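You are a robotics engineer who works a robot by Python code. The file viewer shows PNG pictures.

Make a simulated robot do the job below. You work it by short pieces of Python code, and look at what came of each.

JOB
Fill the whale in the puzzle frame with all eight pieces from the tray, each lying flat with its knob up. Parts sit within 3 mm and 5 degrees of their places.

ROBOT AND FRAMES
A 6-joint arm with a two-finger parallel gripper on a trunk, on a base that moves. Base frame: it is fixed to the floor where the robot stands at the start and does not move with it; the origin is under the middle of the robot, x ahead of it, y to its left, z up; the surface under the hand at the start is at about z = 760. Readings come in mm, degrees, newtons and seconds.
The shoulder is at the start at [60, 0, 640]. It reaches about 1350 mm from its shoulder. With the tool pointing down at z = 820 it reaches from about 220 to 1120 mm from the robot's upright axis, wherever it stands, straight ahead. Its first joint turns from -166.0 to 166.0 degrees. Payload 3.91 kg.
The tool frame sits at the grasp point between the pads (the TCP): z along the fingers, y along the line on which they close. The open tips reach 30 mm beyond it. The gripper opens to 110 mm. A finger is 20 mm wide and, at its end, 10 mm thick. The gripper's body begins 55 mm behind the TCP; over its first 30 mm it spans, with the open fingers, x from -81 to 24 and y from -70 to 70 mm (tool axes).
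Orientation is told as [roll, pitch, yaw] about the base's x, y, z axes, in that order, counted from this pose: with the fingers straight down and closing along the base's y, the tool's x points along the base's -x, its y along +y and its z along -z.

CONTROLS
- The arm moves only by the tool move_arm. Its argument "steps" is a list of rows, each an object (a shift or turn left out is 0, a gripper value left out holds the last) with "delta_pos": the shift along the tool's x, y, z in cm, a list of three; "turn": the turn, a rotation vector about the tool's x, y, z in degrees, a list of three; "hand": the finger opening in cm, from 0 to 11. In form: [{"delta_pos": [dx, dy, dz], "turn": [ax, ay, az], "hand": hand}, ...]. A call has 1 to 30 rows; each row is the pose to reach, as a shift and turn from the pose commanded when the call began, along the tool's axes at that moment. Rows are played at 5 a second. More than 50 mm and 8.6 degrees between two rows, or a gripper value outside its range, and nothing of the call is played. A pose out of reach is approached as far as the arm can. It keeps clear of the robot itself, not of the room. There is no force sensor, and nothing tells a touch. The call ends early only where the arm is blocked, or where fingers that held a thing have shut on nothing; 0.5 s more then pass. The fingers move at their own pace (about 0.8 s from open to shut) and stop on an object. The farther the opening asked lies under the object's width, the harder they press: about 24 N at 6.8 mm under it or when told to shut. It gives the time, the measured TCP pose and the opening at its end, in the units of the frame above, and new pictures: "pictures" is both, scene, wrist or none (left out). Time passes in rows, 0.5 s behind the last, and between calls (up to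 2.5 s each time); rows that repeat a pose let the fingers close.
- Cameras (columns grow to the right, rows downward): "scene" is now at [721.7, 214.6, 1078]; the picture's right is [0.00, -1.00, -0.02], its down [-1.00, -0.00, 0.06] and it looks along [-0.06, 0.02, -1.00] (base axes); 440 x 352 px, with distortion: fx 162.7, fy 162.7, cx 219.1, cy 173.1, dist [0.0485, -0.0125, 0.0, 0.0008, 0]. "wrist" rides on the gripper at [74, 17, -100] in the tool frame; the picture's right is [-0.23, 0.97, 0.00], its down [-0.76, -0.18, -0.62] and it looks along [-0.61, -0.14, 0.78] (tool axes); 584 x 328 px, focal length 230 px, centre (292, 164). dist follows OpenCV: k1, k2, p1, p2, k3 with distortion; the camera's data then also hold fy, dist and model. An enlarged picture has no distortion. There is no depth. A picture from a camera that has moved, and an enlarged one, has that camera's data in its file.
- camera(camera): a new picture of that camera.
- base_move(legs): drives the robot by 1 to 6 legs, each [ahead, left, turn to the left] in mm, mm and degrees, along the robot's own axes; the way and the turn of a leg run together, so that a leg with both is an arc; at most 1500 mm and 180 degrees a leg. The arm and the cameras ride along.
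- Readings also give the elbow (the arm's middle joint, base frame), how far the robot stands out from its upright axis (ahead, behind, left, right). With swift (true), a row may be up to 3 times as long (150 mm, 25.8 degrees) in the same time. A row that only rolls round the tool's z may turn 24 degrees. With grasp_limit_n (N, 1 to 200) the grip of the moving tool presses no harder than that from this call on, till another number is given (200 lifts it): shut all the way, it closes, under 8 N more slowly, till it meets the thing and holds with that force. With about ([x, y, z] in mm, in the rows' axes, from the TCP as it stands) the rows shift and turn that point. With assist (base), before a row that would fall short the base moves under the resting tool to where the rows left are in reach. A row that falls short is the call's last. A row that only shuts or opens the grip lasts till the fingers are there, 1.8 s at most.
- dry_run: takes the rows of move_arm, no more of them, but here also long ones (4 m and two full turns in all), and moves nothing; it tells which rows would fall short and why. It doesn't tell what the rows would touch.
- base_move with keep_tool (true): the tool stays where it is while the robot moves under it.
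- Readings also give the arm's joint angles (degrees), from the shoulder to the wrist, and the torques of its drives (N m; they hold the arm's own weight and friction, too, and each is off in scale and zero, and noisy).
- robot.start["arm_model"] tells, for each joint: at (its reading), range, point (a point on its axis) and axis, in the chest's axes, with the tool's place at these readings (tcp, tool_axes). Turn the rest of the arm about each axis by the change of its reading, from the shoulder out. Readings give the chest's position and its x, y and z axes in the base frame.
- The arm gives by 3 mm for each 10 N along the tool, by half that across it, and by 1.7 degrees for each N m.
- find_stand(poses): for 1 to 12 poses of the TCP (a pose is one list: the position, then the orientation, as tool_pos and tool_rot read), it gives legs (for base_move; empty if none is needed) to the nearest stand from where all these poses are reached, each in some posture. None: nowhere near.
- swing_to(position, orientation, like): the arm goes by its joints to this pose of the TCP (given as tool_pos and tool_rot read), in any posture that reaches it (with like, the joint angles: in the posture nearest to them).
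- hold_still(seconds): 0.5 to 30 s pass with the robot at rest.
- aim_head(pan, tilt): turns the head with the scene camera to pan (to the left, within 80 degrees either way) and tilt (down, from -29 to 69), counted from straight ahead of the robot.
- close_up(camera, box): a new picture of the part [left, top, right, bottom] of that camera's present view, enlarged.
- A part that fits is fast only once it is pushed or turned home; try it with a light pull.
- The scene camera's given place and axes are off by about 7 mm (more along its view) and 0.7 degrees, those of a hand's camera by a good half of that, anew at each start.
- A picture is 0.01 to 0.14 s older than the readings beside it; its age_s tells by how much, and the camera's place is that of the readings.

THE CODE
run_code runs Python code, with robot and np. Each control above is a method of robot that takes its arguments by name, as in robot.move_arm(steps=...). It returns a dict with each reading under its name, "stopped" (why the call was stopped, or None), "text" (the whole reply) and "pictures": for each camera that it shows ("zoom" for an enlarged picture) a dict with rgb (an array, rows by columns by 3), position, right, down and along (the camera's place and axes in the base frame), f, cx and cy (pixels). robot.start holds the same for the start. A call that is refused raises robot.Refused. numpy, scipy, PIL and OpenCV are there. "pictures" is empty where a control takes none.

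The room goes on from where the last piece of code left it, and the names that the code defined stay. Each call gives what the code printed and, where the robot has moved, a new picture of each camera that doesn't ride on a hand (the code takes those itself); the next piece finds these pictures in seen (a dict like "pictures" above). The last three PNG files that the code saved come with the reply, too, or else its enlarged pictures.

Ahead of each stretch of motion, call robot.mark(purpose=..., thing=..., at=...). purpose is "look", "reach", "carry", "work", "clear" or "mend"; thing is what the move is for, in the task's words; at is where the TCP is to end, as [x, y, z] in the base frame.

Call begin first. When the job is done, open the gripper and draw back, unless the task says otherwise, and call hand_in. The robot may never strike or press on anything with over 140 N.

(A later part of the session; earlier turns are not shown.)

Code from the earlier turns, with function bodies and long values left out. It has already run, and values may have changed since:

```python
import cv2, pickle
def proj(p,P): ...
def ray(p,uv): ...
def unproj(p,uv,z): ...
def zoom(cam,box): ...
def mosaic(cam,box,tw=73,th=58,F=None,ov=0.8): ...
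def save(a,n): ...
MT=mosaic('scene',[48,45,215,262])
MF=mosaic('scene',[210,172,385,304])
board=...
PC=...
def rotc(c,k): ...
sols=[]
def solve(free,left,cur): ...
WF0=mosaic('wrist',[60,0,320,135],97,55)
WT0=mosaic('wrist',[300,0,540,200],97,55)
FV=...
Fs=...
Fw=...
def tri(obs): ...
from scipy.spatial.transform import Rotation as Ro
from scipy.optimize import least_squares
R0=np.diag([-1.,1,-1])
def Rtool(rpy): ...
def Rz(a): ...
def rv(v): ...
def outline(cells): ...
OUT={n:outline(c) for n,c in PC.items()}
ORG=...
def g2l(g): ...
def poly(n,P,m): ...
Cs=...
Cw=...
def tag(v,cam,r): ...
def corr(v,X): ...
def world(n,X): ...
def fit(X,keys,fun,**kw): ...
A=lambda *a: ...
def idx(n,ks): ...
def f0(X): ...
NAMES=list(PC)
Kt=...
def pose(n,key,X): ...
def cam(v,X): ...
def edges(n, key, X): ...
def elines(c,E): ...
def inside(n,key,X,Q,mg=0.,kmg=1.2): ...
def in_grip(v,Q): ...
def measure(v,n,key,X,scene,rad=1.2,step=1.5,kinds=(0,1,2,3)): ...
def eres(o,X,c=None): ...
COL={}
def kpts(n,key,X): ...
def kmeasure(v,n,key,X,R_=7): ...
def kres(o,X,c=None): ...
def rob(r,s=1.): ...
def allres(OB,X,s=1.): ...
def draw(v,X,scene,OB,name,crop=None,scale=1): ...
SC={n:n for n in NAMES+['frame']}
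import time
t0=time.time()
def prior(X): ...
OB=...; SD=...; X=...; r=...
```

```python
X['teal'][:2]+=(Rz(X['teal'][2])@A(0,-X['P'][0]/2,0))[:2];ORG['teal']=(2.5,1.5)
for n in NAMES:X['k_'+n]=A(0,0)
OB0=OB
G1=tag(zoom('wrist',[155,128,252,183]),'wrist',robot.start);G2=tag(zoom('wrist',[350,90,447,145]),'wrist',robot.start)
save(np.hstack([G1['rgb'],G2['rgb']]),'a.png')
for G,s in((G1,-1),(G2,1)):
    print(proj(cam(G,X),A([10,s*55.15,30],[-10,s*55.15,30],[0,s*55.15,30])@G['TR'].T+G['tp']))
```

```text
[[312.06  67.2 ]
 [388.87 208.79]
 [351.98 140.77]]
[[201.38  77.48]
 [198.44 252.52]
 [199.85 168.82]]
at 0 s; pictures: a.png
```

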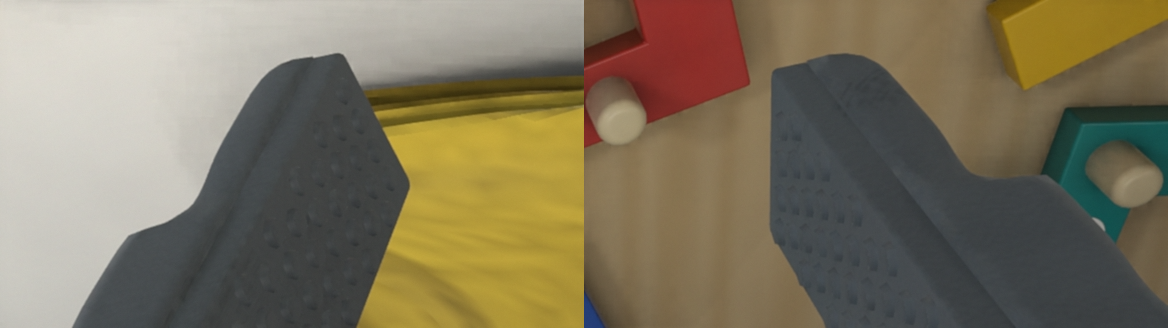

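```python
TIPS=[(G1,-1,(342,52),(411,184)),(G2,1,(188,68),(186,231))]
CMD=dict(p=A(*robot.start['tool_pos']),R=Rtool(robot.start['tool_rot']),h=110.)
LAST=robot.start
def yawof(Rm): return Ro.from_matrix(Rm@R0).as_euler('xyz',degrees=True)[2]
def torows(L): return [dict(delta_pos=(CMD['R'].T@(p-CMD['p'])/10).tolist(),turn=np.degrees(Ro.from_matrix(CMD['R'].T@Rm).as_rotvec()).tolist(),hand=float(h)/10) for p,Rm,h in L]
def play(L,**kw):
    global LAST
    r=robot.move_arm(steps=torows(L),**kw);LAST=r
    CMD.update(p=L[-1][0].copy(),R=L[-1][1].copy(),h=L[-1][2])
    print('t',r['time'],'stopped',r['stopped'],'cmd',CMD['p'],Ro.from_matrix(CMD['R']@R0).as_euler('xyz',degrees=True),'meas',r['tool_pos'],r['tool_rot'],'grip',r['grip_width'],'tq',r['joint torques'])
    if r['stopped']:print(r['text'])
    return r
def path(p1,R1,h1=None,top=None,vmax=44,wmax=8.2,nmin=2,lead=0.):
    p0=CMD['p'];h0=CMD['h'];h1=h0 if h1 is None else h1;p1=A(*p1)
    u=np.linspace(0,1,601);ss=lambda t:(lambda t:t*t*(3-2*t))(np.clip(t,0,1))
    if top is None: s=u;Pp=p0+u[:,None]*(p1-p0)
    else:
        s=ss((u-lead)/(.93-lead));z=p0[2]+(top-p0[2])*np.sin(np.clip(u/.3,0,1)*np.pi/2)+(p1[2]-top)*(1-np.cos(np.clip((u-.76)/.24,0,1)*np.pi/2))
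        Pp=p0+s[:,None]*(p1-p0);Pp[:,2]=z
    y0,y1=yawof(CMD['R']),yawof(R1)
    T0=Ro.from_matrix(CMD['R']@R0@Rz(-y0)).as_rotvec();T1=Ro.from_matrix(R1@R0@Rz(-y1)).as_rotvec()
    dP=np.diff(Pp,axis=0)*[1,1,1 if top is None else 1.6]
    cost=np.r_[0,np.cumsum(np.maximum(np.linalg.norm(dP,axis=1)/vmax,np.abs(np.diff(s))*abs(y1-y0)/wmax)+1e-9)]
    n=max(nmin,int(np.ceil(cost[-1]+(1.9 if cost[-1]>2 else .5))))
    w=np.minimum(1,np.minimum(np.arange(n)+1,n-np.arange(n))/2.8);cw=np.cumsum(w)/w.sum()*cost[-1]
    L=[]
    for c in cw:
        uu=np.interp(c,cost,u);si=np.interp(uu,u,s)
        L.append((A(*[np.interp(uu,u,Pp[:,k]) for k in range(3)]),Ro.from_rotvec(T0+(T1-T0)*si).as_matrix()@Rz(y0+(y1-y0)*si)@R0,h1 if si>.15 else h0))
    return L
RY=lambda y:Rz(y)@R0
def wview(r=None,box=(60,0,520,215)):
    v=tag(mosaic('wrist',list(box),97,55,ov=.88),'wrist',r or LAST);del v['tiles'];VIEWS.append(v);v['id']='view%d'%len(VIEWS);return v
VIEWS=[]
tgt=A(*X['purple'][:2],855)
L=path(tgt,RY(-20),32)
d=robot.dry_run(steps=torows(L));print(d['text'],len(L))
robot.mark(purpose='reach',thing='purple piece',at=tgt.tolist())
play(L)
V=wview();save(cv2.resize(V['rgb'],None,fx=.6,fy=.6,interpolation=cv2.INTER_AREA),'b.png');draw(V,X,SC,[],'a.png',scale=.6)
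```

```text
every row is in reach 7
t 2.6 stopped None cmd [629.54 303.55 855.  ] [  0.   0. -20.] meas [628.1, 304.1, 857.0] [0.0, 0.2, -19.9] grip 32.1 tq [-0.08, -39.68, 0.23, -17.85, -0.69, 0.21, 0.18]
at 3 s; pictures: scene, b.png, a.png
```

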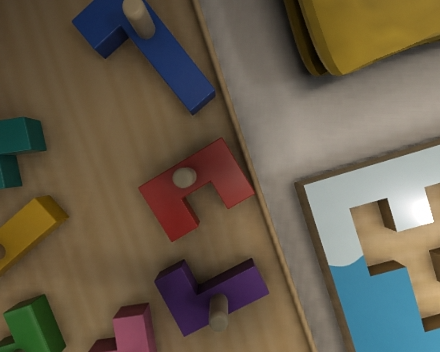

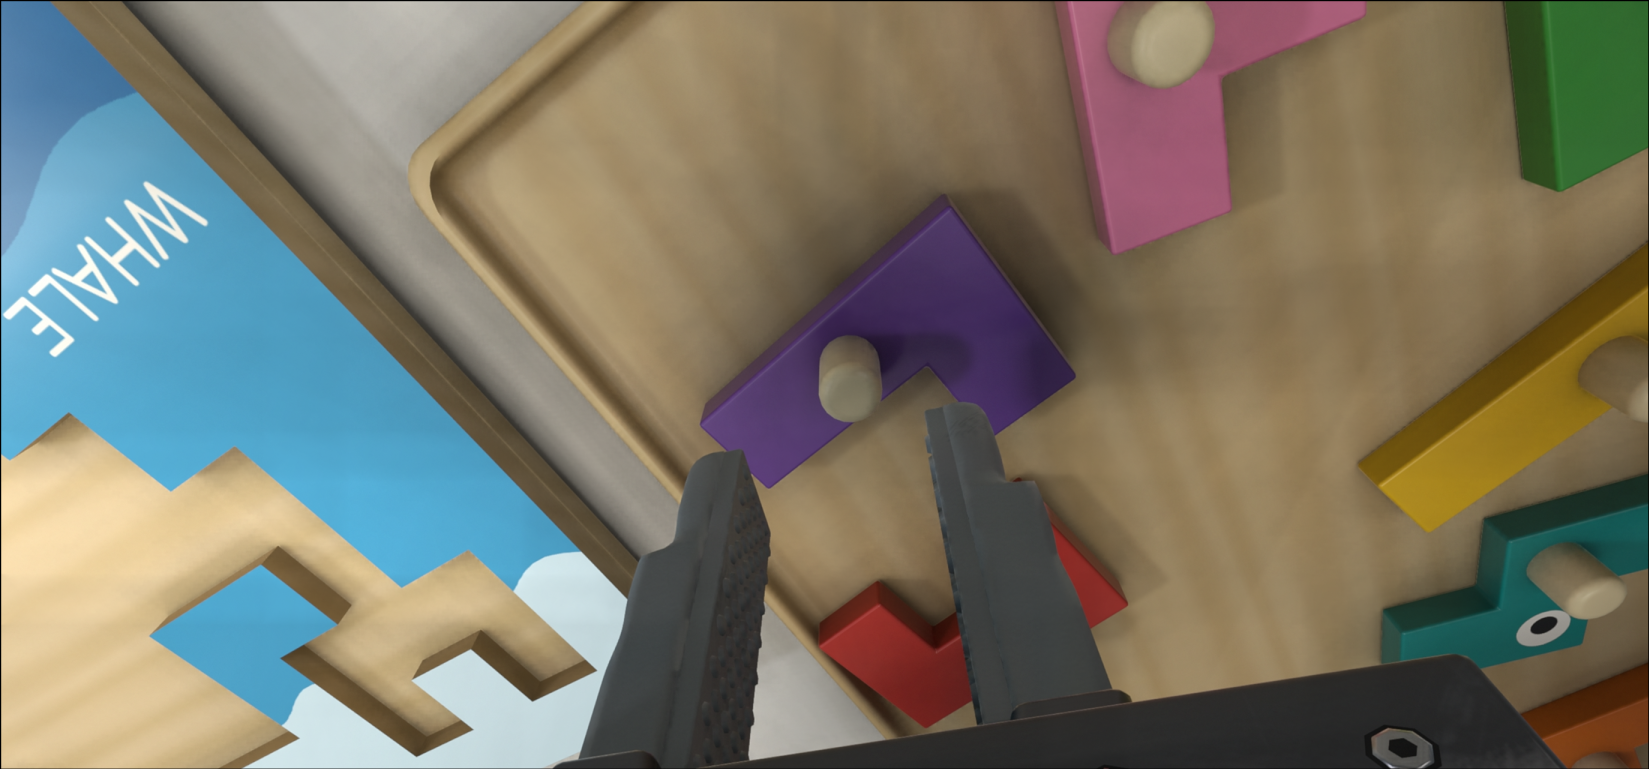

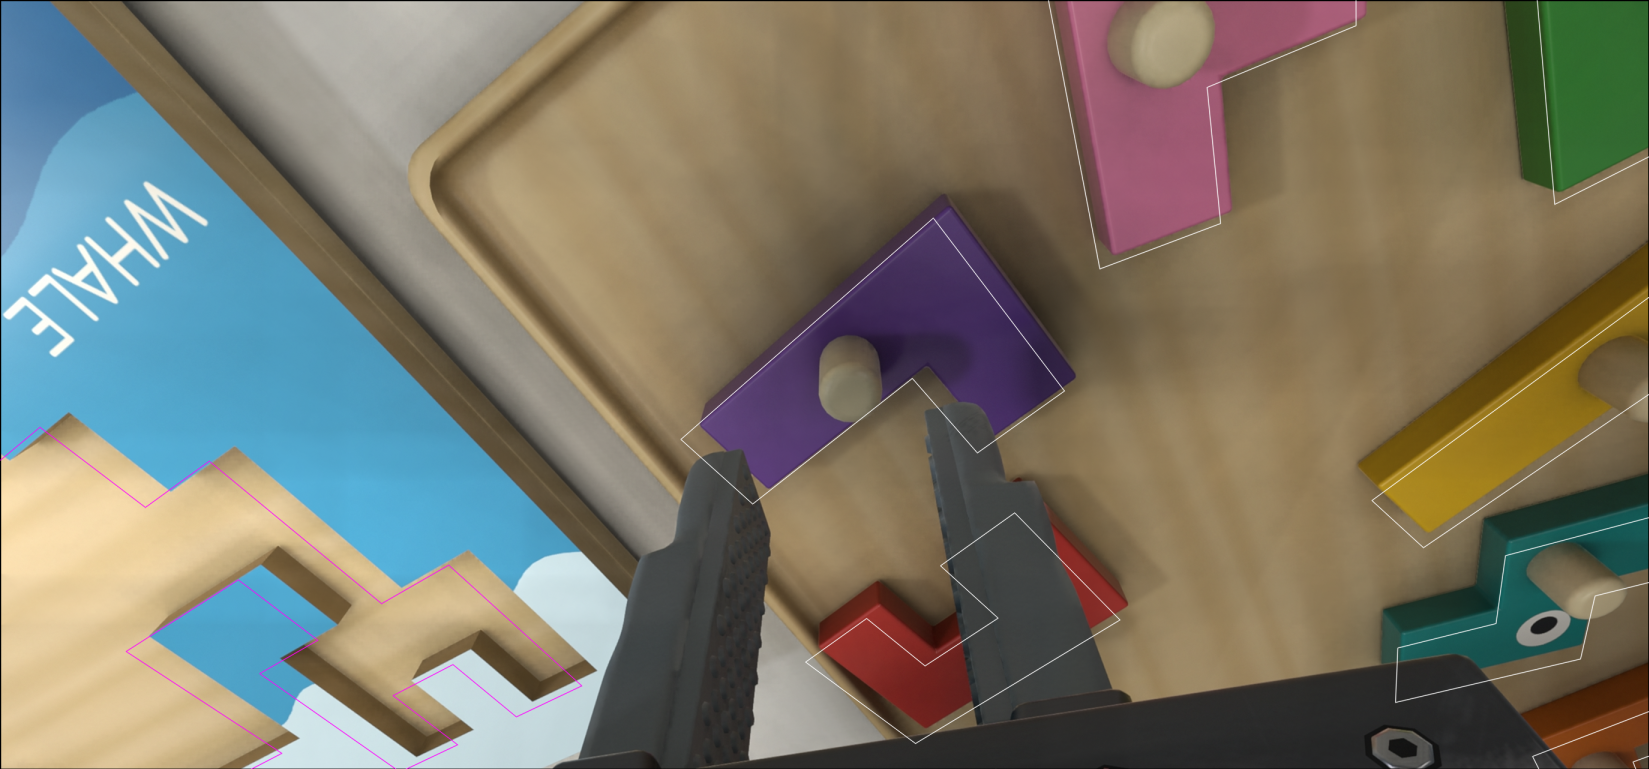

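```python
print({a:b for a,b in seen['scene'].items() if a!='rgb'})
print(LAST['text'])
r=robot.camera(camera='scene');print({k:v for k,v in r.items() if k!='pictures'});p=r['pictures']['scene']
def intool(p,r): Rm=Rtool(r['tool_rot']);return Rm.T@(p['position']-r['tool_pos']),Rm.T@p['right'],Rm.T@p['along']
np.set_printoptions(precision=4)
print(intool(p,LAST),intool(MT,robot.start))
p=robot.camera(camera='wrist')['pictures']['wrist'];print(p['position'],V['position'])
print(intool(V,LAST),intool(WT0,robot.start))
np.set_printoptions(precision=2)
S=tag(mosaic('scene',[0,0,440,352],ov=.9),'scene',LAST);S['id']=V['id']
draw(S,X,SC,[],'a.png',scale=.5)
G3=tag(zoom('wrist',[235,105,332,160]),'wrist',LAST);save(cv2.resize(G3['rgb'],None,fx=2,fy=2,interpolation=cv2.INTER_CUBIC),'b.png')
```

```text
{'position': array([726.4, 270.1, 886.3]), 'right': array([-0.34, -0.94, -0.02]), 'down': array([-0.94,  0.34,  0.06]), 'along': array([-0.05,  0.04, -1.  ]), 'f': 162.7, 'cx': 219.1, 'cy': 173.1, 'fy': 162.7, 'dist': array([ 0.05, -0.01,  0.  ,  0.  ,  0.  ]), 'model': 'radial', 'age_s': 0.026}
time: 2.6
tool_pos: [628.1, 304.1, 857.0]
tool_rot: [0.0, 0.2, -19.9]
grip_width: 32.1
joint angles: [-28.1, 6.7, 0.0, 105.0, 0.1, 68.2, 48.0]
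joint torques: [-0.08, -39.68, 0.23, -17.85, -0.69, 0.21, 0.18]
elbow: [161.8, 54.2, 1225.2]
joints allow a turn about the tool's z of: [120.0, -220.0]
robot x, y, heading: [0.1, -1.0, -0.0]
stands out: [756.0, 305.0, 368.0, 305.0]
chest position: [62.4, 1.1, 638.9]
chest axes: [[1.0, 0.0, -0.0032], [0.0, 1.0, -0.0012], [0.0032, 0.0012, 1.0]]
head pan, tilt: [1.3, 3.3]
{'stopped': None, 'text': 'taken', 'taken': ''}
(array([-103.9003,    1.4895,  -29.6629]), array([-0.0007, -0.9998,  0.022 ]), array([0.0574, 0.022 , 0.9981])) (array([-103.5   ,    2.5527,  -30.1956]), array([-0.0001, -0.9998,  0.0195]), array([0.0588, 0.0195, 0.998 ]))
[564.5 344.8 954.1] [564.5 344.8 954.1]
(array([ 73.9943,  16.6216, -96.8423]), array([-0.2267,  0.9739,  0.0003]), array([-0.6067, -0.1415,  0.7822])) (array([ 74.5   ,  15.6708, -97.8728]), array([-0.2262,  0.9741,  0.0029]), array([-0.6061, -0.1431,  0.7824]))
at 3 s; pictures: a.png, b.png
```

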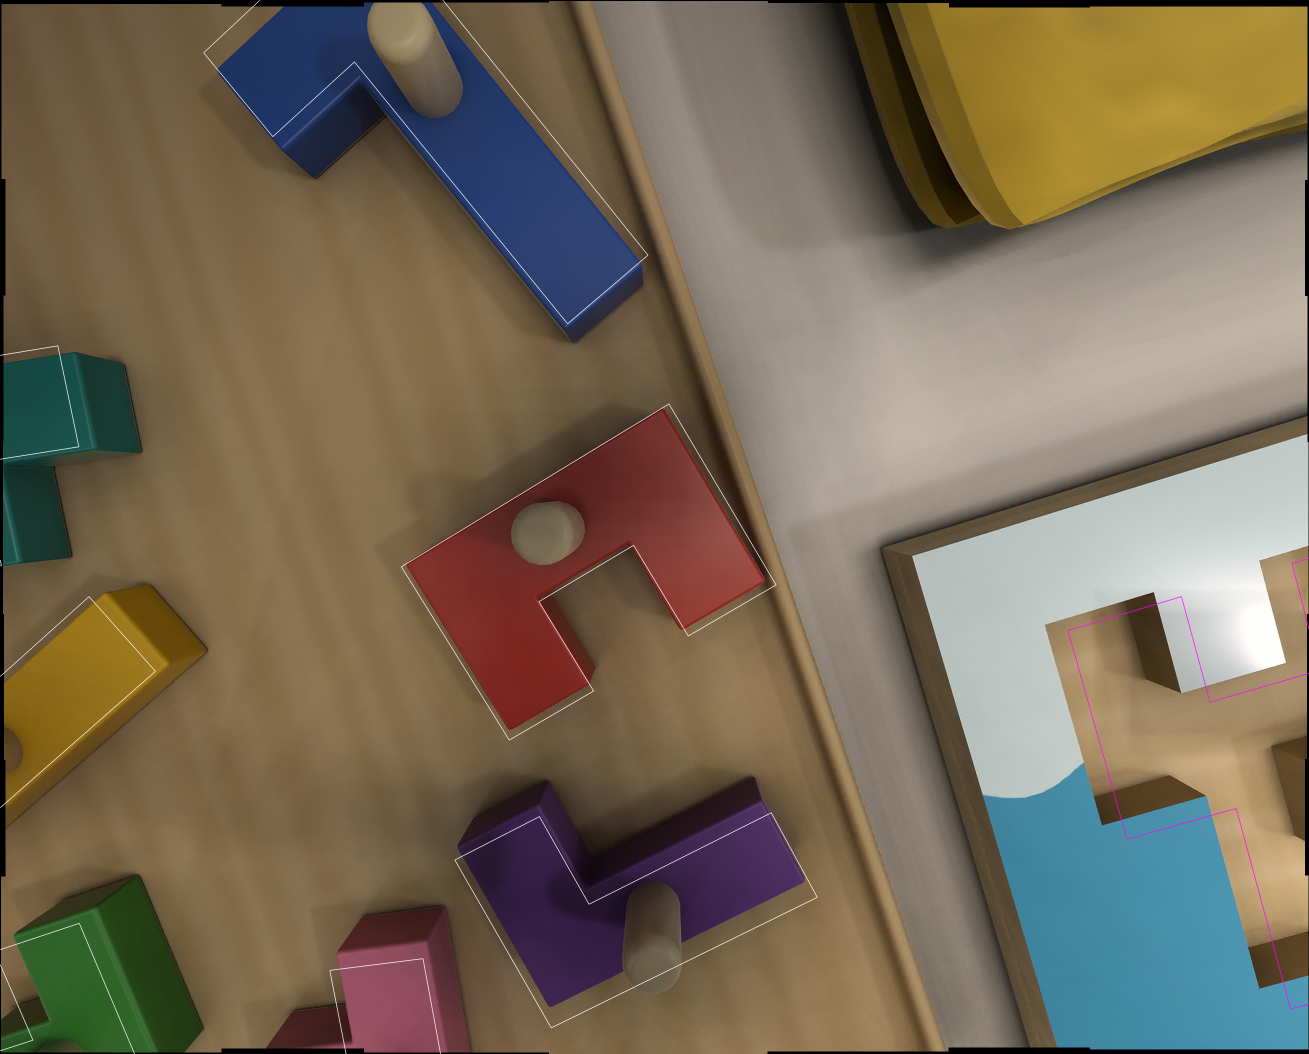

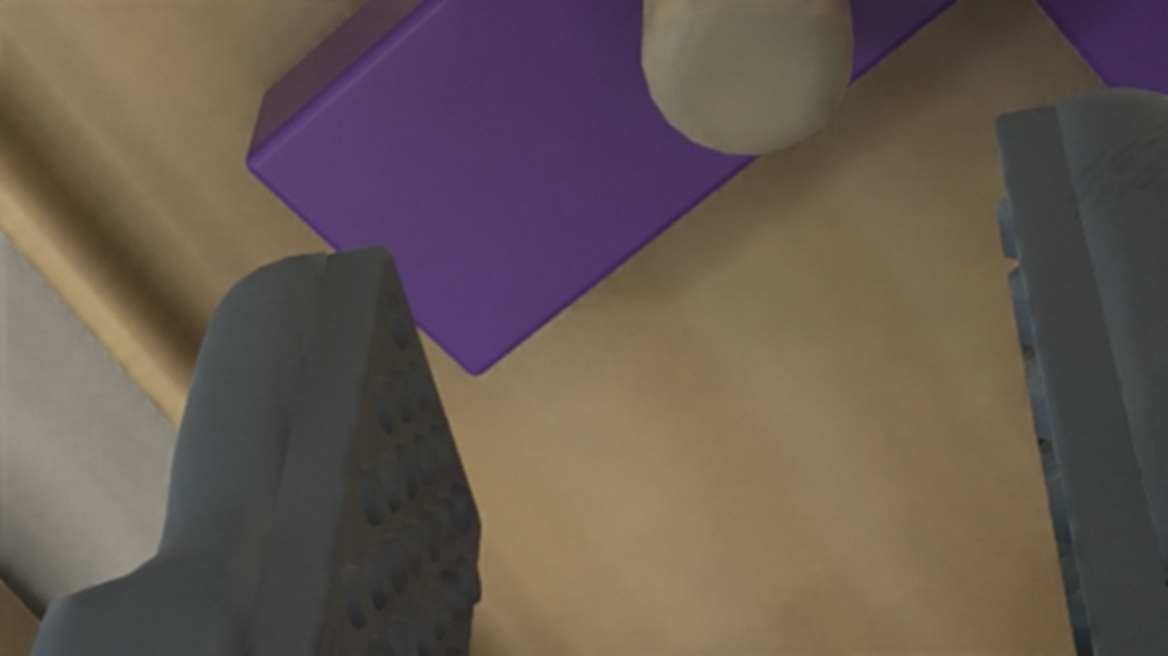

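```python
TIPS+=[(G3,-1,(194,122),(241.5,264)),(G3,1,(497.5,58),None)]
G3['id']=V['id']
for v in(MT,MF,WT0,WF0,G1,G2):v['id']='view0'
def camR(v):
    U,_,Vt=np.linalg.svd(np.stack([v['right'],v['down'],v['along']],1));return U@Vt
NOM={v['cam']:(v['TR'].T@camR(v),v['TR'].T@(v['position']-v['tp'])) for v in(MT,WT0)}
def rv(v): return cv2.Rodrigues(np.radians(np.asarray(v,float)))[0]
def Rz(a): c,s=np.cos(np.radians(a)),np.sin(np.radians(a));return np.array([[c,-s,0],[s,c,0],[0,0,1]])
def tool(v,X):
    d=X.get(v['id'],np.zeros(6));return rv(d[3:])@v['TR'],v['tp']+d[:3]
def cam(v,X):
    Rt,t=tool(v,X);Rn,tn=NOM[v['cam']];c=X[v['cam']];Rm=Rt@Rn@rv(c[3:])
    return dict(position=t+Rt@(tn+Rn@c[:3]),right=Rm[:,0],down=Rm[:,1],along=Rm[:,2],f=v['f'],cx=v['cx']-.5,cy=v['cy']-.5)
REP=[MT,WT0,V,S]
X.update(view0=np.zeros(6),view1=np.zeros(6),rep_scene=np.zeros(6),rep_wrist=np.zeros(6),tip=A(9.5,0,30))
SN=A(.45,.45,.45,.1,.1,.1)
def vprior(X,vs):
    o=[X[k]/SN for k in sorted({v['id'] for v in vs})]
    for v in vs:
        if 'cR' not in v:v['cR']=camR(v)
        Rt,t=tool(v,X);Rn,tn=NOM[v['cam']];D=Rt.T@v['cR']@Rn.T
        o.append((np.r_[Rt.T@(v['position']-t)-tn,np.degrees(A(D[2,1]-D[1,2],D[0,2]-D[2,0],D[1,0]-D[0,1])/2)]-X['rep_'+v['cam']])/SN)
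    return np.concatenate(o)
def tipres(X):
    o=[];w,e,z=X['tip']
    for G,s,a,b in TIPS:
        Rt,t=tool(G,X);U=proj(cam(G,X),A([w,s*(G['gw']/2+e),z],[-w,s*(G['gw']/2+e),z])@Rt.T+t)
        o.append(U[0]-a)
        if b:o.append(U[1]-b)
    return np.concatenate(o)
def prior(X): return np.r_[X['scene']/A(5,5,8,.7,.7,.7),X['wrist']/A(3,3,4,.4,.4,.4),vprior(X,REP),tipres(X)/2.5,(X['tip']-[9.5,0,30])/[1,1,1]]
man=[(V,.6,'purple',{(0,2):(950,208),(0,0):(1076,376),(3,2):(701,426),(3,1):(769,489)}),(V,.6,'frame',{(0,0):(597,670),(0,2):(468,550),(1,4):(235,447),(2,5):(69,413)}),(V,.6,'yellow',{(4,0):(1429,532)}),(V,.6,'pink',{(1,0):(1231,211)}),
(S,.5,'red',{(0,0):(405,565),(3,0):(665,409),(3,2):(766,581),(0,2):(510,730)}),(S,.5,'frame',{(0,0):(1045,625),(0,2):(1102,825)}),(S,.5,'purple',{(0,2):(551,1007)}),(S,.5,'blue',{(0,0):(217,68)})]
def manres(X): return np.concatenate([(proj(cam(v,X),world(n,X)[idx(n,C)])-A(*C.values())/s).ravel()/2 for v,s,n,C in man])
GK=lambda:[k for k in X if not k.startswith('k_')]
t0=time.time()
X,SD,r=fit(X,GK(),lambda X:np.r_[prior(X),manres(X),allres(OB0,X)],max_nfev=20,x_scale='jac')
for it in range(2):
    OB1=[o for o in [measure(v,n,n,X,SC,rad=.8) for v in(V,S) for n in SC]+[kmeasure(V,'purple','purple',X),kmeasure(S,'red','red',X),kmeasure(S,'purple','purple',X)] if o]
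    X,SD,r=fit(X,GK(),lambda X:np.r_[prior(X),allres(OB0+OB1,X)],max_nfev=15,x_scale='jac')
print(time.time()-t0,np.std(r.fun),tipres(X))
for k in GK():print(k,X[k],SD[k])
draw(V,X,SC,OB1,'a.png',scale=.6);draw(S,X,SC,OB1,'b.png',scale=.5)
```

```text
19.761428594589233 0.2037985469576512 [-0.7   0.45 -0.43  0.79  0.75  0.63  1.15 -0.06  0.37 -1.12  0.61 -1.29 -2.05  0.18]
scene [  3.44  -5.1  -15.15   0.36  -0.08   0.09] [0.26 0.51 1.13 0.07 0.07 0.13]
wrist [-0.55  0.44 -6.17  0.03  0.1   0.05] [0.3  0.64 1.05 0.07 0.1  0.1 ]
P [26.02] [0.04]
m [0.29] [0.02]
g [0.46] [0.02]
zf [779.03] [1.23]
zp [774.81] [1.24]
orange [891.33 443.32   7.55] [0.79 0.75 0.21]
teal [785.56 439.75 -11.54] [0.69 0.56 0.15]
yellow [726.78 455.91  20.08] [0.68 0.51 0.15]
green [639.76 474.8   -0.55] [0.69 0.49 0.17]
pink [604.47 386.28 -11.32] [0.55 0.42 0.17]
purple [629.26 305.48   8.41] [0.49 0.36 0.15]
red [731.33 294.32  10.91] [0.52 0.41 0.15]
blue [841.95 284.82  19.36] [0.63 0.58 0.15]
frame [586.16  75.74  -2.27] [0.65 0.51 0.13]
th [11.6] [0.12]
rr [0.58] [0.13]
kr [6.98] [0.04]
kh [17.96] [0.74]
kf [2.76] [1.07]
dep [8.95] [0.08]
fo [26.   26.03 25.96 26.01] [0.06 0.06 0.09 0.1 ]
view0 [-0.06  0.21  0.41 -0.06  0.02 -0.02] [0.33 0.33 0.36 0.07 0.07 0.07]
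view1 [ 0.21 -0.29 -0.41  0.05 -0.05  0.02] [0.33 0.33 0.36 0.07 0.07 0.07]
rep_scene [-0.08 -0.53  0.28 -0.07 -0.03 -0.02] [0.45 0.46 0.47 0.1  0.1  0.1 ]
rep_wrist [-0.15  0.48  0.51 -0.07 -0.02  0.02] [0.46 0.47 0.46 0.1  0.1  0.1 ]
tip [ 9.69  0.61 30.55] [0.13 0.22 0.96]
at 3 s; pictures: a.png, b.png
```

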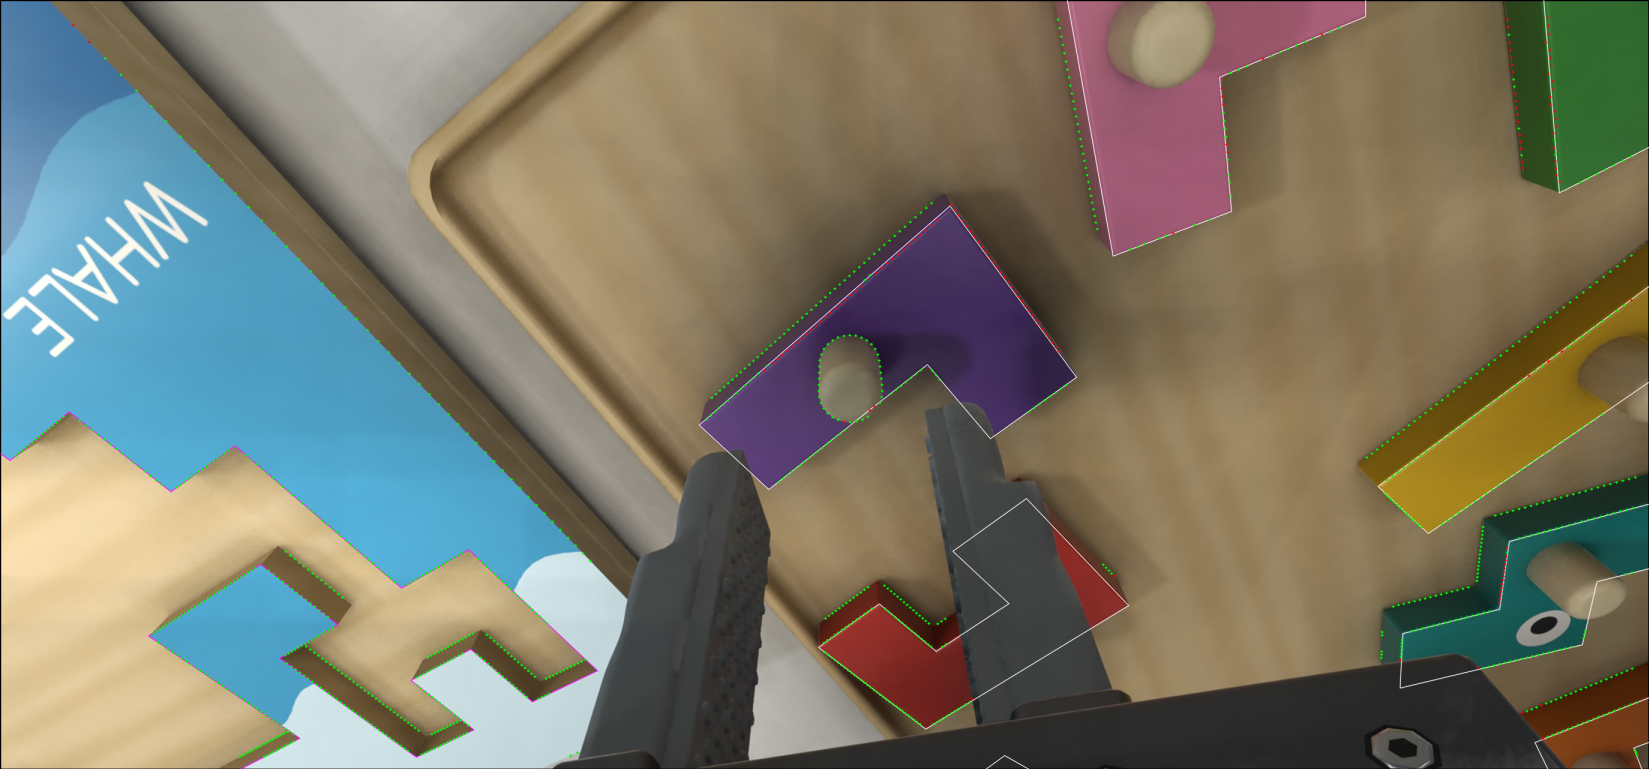

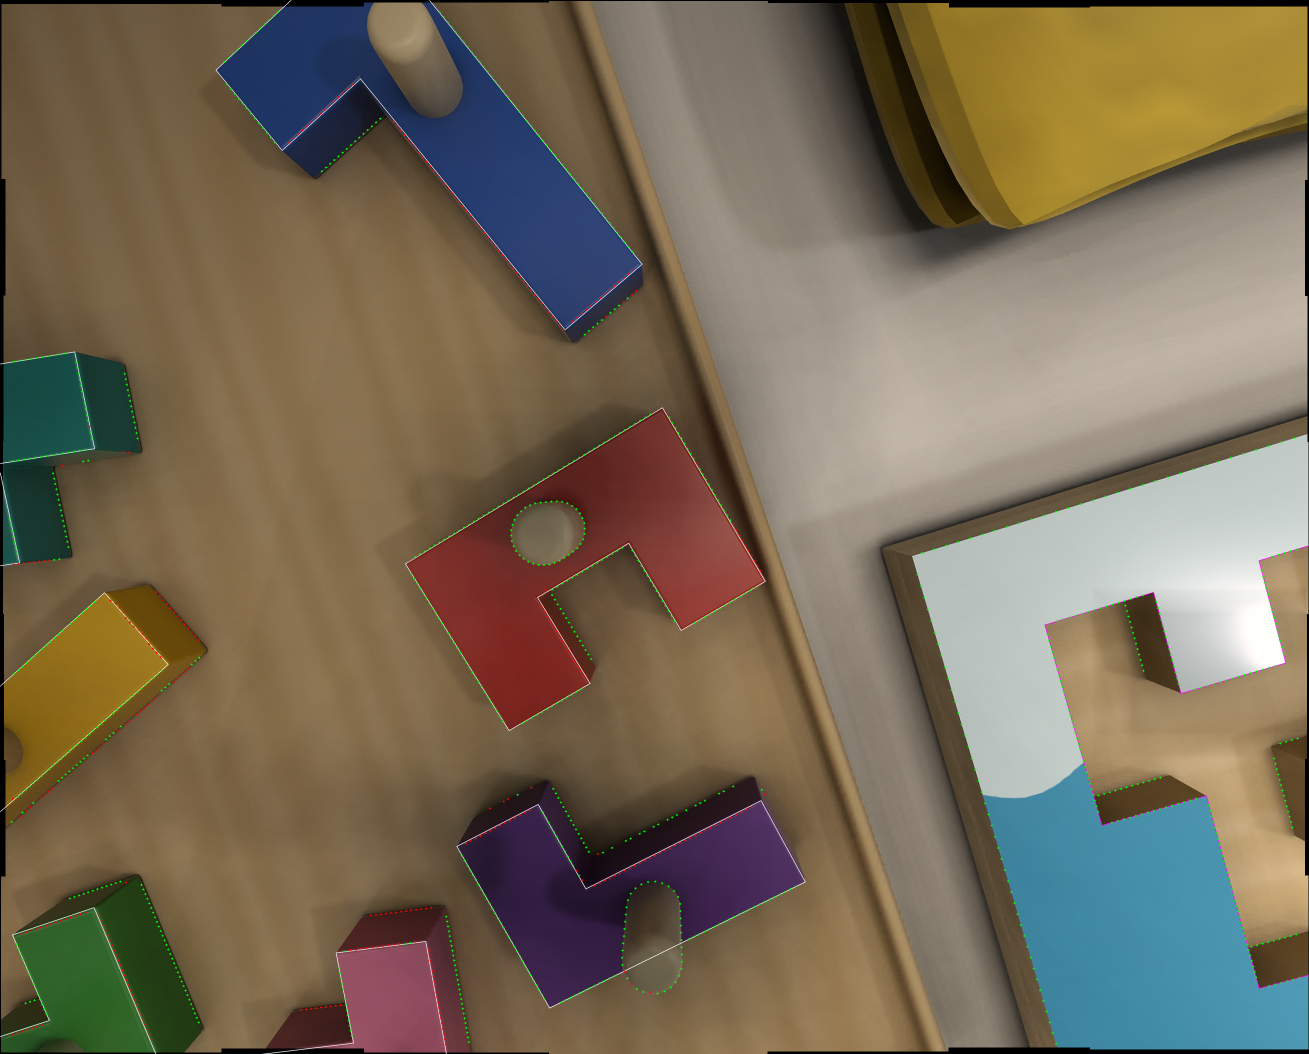

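```python
OFF=A(-1.0,.3,1.3)
tgt=A(*X['purple'][:2],809)
robot.mark(purpose='reach',thing='purple piece',at=tgt.tolist())
L=path(tgt-OFF,RY(-20),nmin=4)
L+=[L[-1],(L[-1][0],L[-1][1],0)]
play(L)
def sview(r=None,box=(0,110,440,352)):
    s=tag(mosaic('scene',list(box),ov=.9),'scene',r or LAST);del s['tiles'];s['id']=VIEWS[-1]['id'];return s
V=wview();S=sview()
draw(V,X,SC,[],'a.png',scale=.6)
```

```text
t 4.6 stopped None cmd [630.26 305.18 807.7 ] [  0.   0. -20.] meas [626.8, 303.8, 808.1] [0.0, 0.2, -19.9] grip 12.6 tq [-0.66, -40.35, 0.36, -16.63, -0.6, 0.12, 0.22]
at 5 s; pictures: scene, a.png
```

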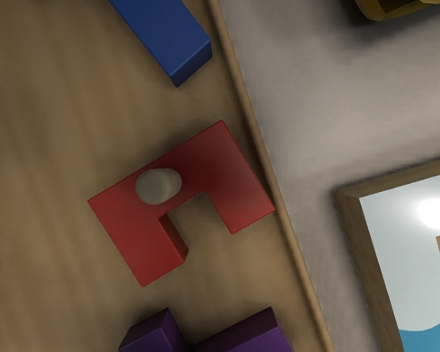

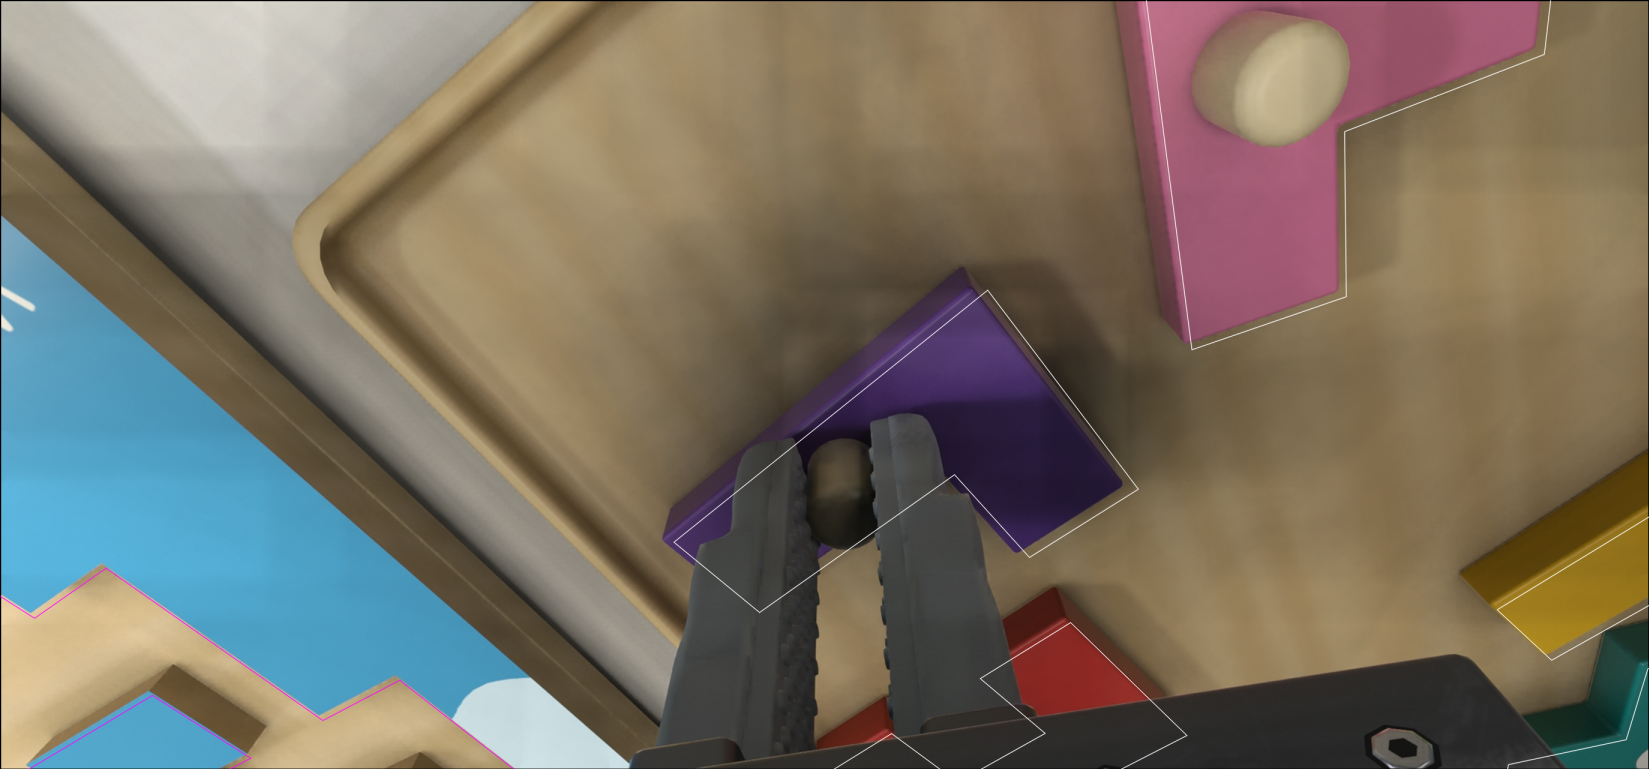

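```python
X['up']=A(2.9)
def rpy(Rm): return Ro.from_matrix(Rm@R0).as_euler('xyz',degrees=True)
def p6(Rm,t):
    y=np.degrees(np.arctan2(Rm[1,0]-Rm[0,1],Rm[0,0]+Rm[1,1]));w=np.degrees(Ro.from_matrix(Rm@Rz(-y)).as_rotvec());return A(t[0],t[1],y,t[2],w[0],w[1])
def stats(OB): 
    return [(o['v']['cam'][0],o['n'],len(o['uv']),int(100*np.mean(np.abs((kres if o.get('knob') else eres)(o,X))<1.5))) for o in OB]
LOG=[]
def locate(vs,names,rads=(2.5,1.2,.6)):
    global X
    k=vs[0]['id'];X[k]=np.zeros(6)
    X,_,_=fit(X,[k],lambda X:vprior(X,vs))
    rd=tool(vs[0],X)
    for rad in rads:
        OB=[o for o in[measure(v,n,SC[n],X,SC,rad=rad,kinds=(0,1,3) if rad>1 else (0,1,2,3)) for v in vs for n in names] if o]
        X,sd,r=fit(X,[k],lambda X:np.r_[vprior(X,vs)*.7,allres(OB,X,max(1,rad*rad))],x_scale='jac')
    Rt,t=tool(vs[0],X)
    print('hand',t,rpy(Rt),'sd',sd[k],'\n minus cmd',t-CMD['p'],rpy(Rt)-rpy(CMD['R']),'minus readings',t-rd[1],rpy(Rt)-rpy(rd[0]),'\n',stats(OB))
    LOG.append((CMD['p'].copy(),rpy(CMD['R']),t,rpy(Rt)))
    return OB
HELD={}
def locate_held(vs,n,rads=(2.5,1.2,.6),sig=(2,2,2,1,1,1)):
    global X
    k='h_'+n;Rt,t=tool(vs[0],X)
    X[k]=p6(Rt@HELD[n][0],t+Rt@HELD[n][1]) if n in HELD else p6(*pose(n,n,X))
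    SC[n]=k;x0=X[k].copy()
    for rad in rads:
        OB=[o for o in[measure(v,n,k,X,SC,rad=rad,step=1,kinds=(0,1) if rad>1 else (0,1,2)) for v in vs] if o]
        X,sd,r=fit(X,[k],lambda X:np.r_[(X[k]-x0)/sig,allres(OB,X,max(1,rad*rad))],x_scale='jac')
    Rp,tp=pose(n,k,X);HELD[n]=(Rt.T@Rp,Rt.T@(tp-t))
    print('piece x,y,yaw,z,tilts',X[k],'sd',sd[k],'change',X[k]-x0,'\n in hand',HELD[n][1],p6(R0@HELD[n][0],np.zeros(3))[[2,4,5]],stats(OB))
    return OB
OB2=locate([V,S],[n for n in SC if n!='purple']);OH=locate_held([V,S],'purple')
V2,S2=V,S
draw(V,X,SC,OB2+OH,'a.png',scale=.6);draw(S,X,SC,OB2+OH,'b.png',scale=.5)
```

```text
hand [627.93 304.45 808.96] [ -0.02   0.17 -19.9 ] sd [0.02 0.03 0.03 0.02 0.02 0.01] 
 minus cmd [-2.33 -0.73  1.26] [-0.02  0.17  0.1 ] minus readings [0.31 0.24 0.13] [-0.03 -0.01  0.  ] 
 [('w', 'yellow', 24, 100), ('w', 'pink', 108, 98), ('w', 'frame', 203, 100), ('s', 'red', 184, 88), ('s', 'frame', 38, 100)]
piece x,y,yaw,z,tilts [628.95 303.15   8.4  774.7   -0.14  -0.1 ] sd [0.04 0.04 0.09 0.06 0.14 0.25] change [-0.31 -2.33 -0.01 -0.11 -0.14 -0.1 ] 
 in hand [-1.5  -0.87 34.26] [28.29 -0.08 -0.31] [('w', 'purple', 131, 75), ('s', 'purple', 160, 41)]
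at 5 s; pictures: a.png, b.png
```

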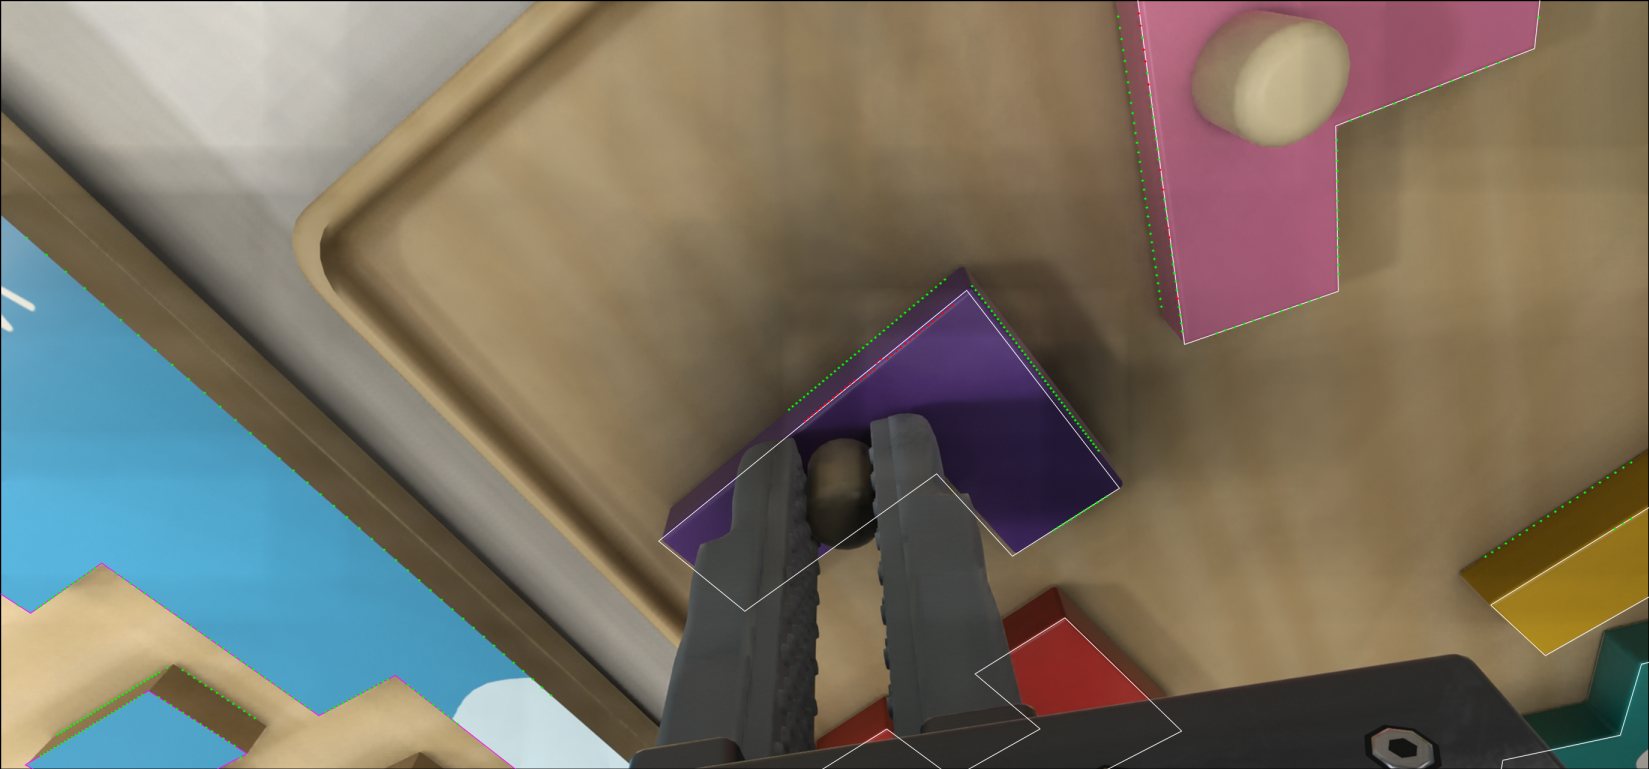

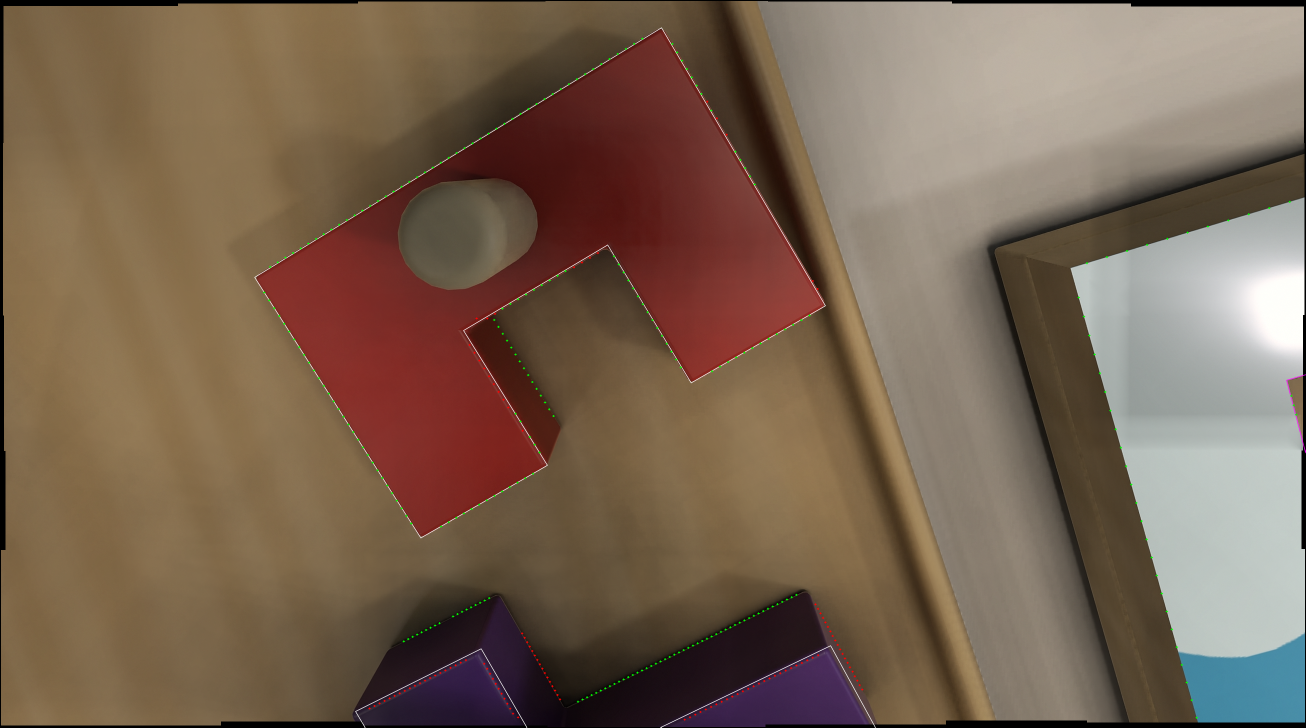

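```python
gam=lambda I:(255*(I/255.)**.6).astype(np.uint8)
save(gam(cv2.resize(V['rgb'][400:1000,1060:1920],None,fx=1.8,fy=1.8,interpolation=cv2.INTER_CUBIC)),'a.png')
save(gam(cv2.resize(S['rgb'][600:,660:1800],None,fx=1.3,fy=1.3,interpolation=cv2.INTER_CUBIC)),'b.png')
```

```text
at 5 s; pictures: a.png, b.png
```

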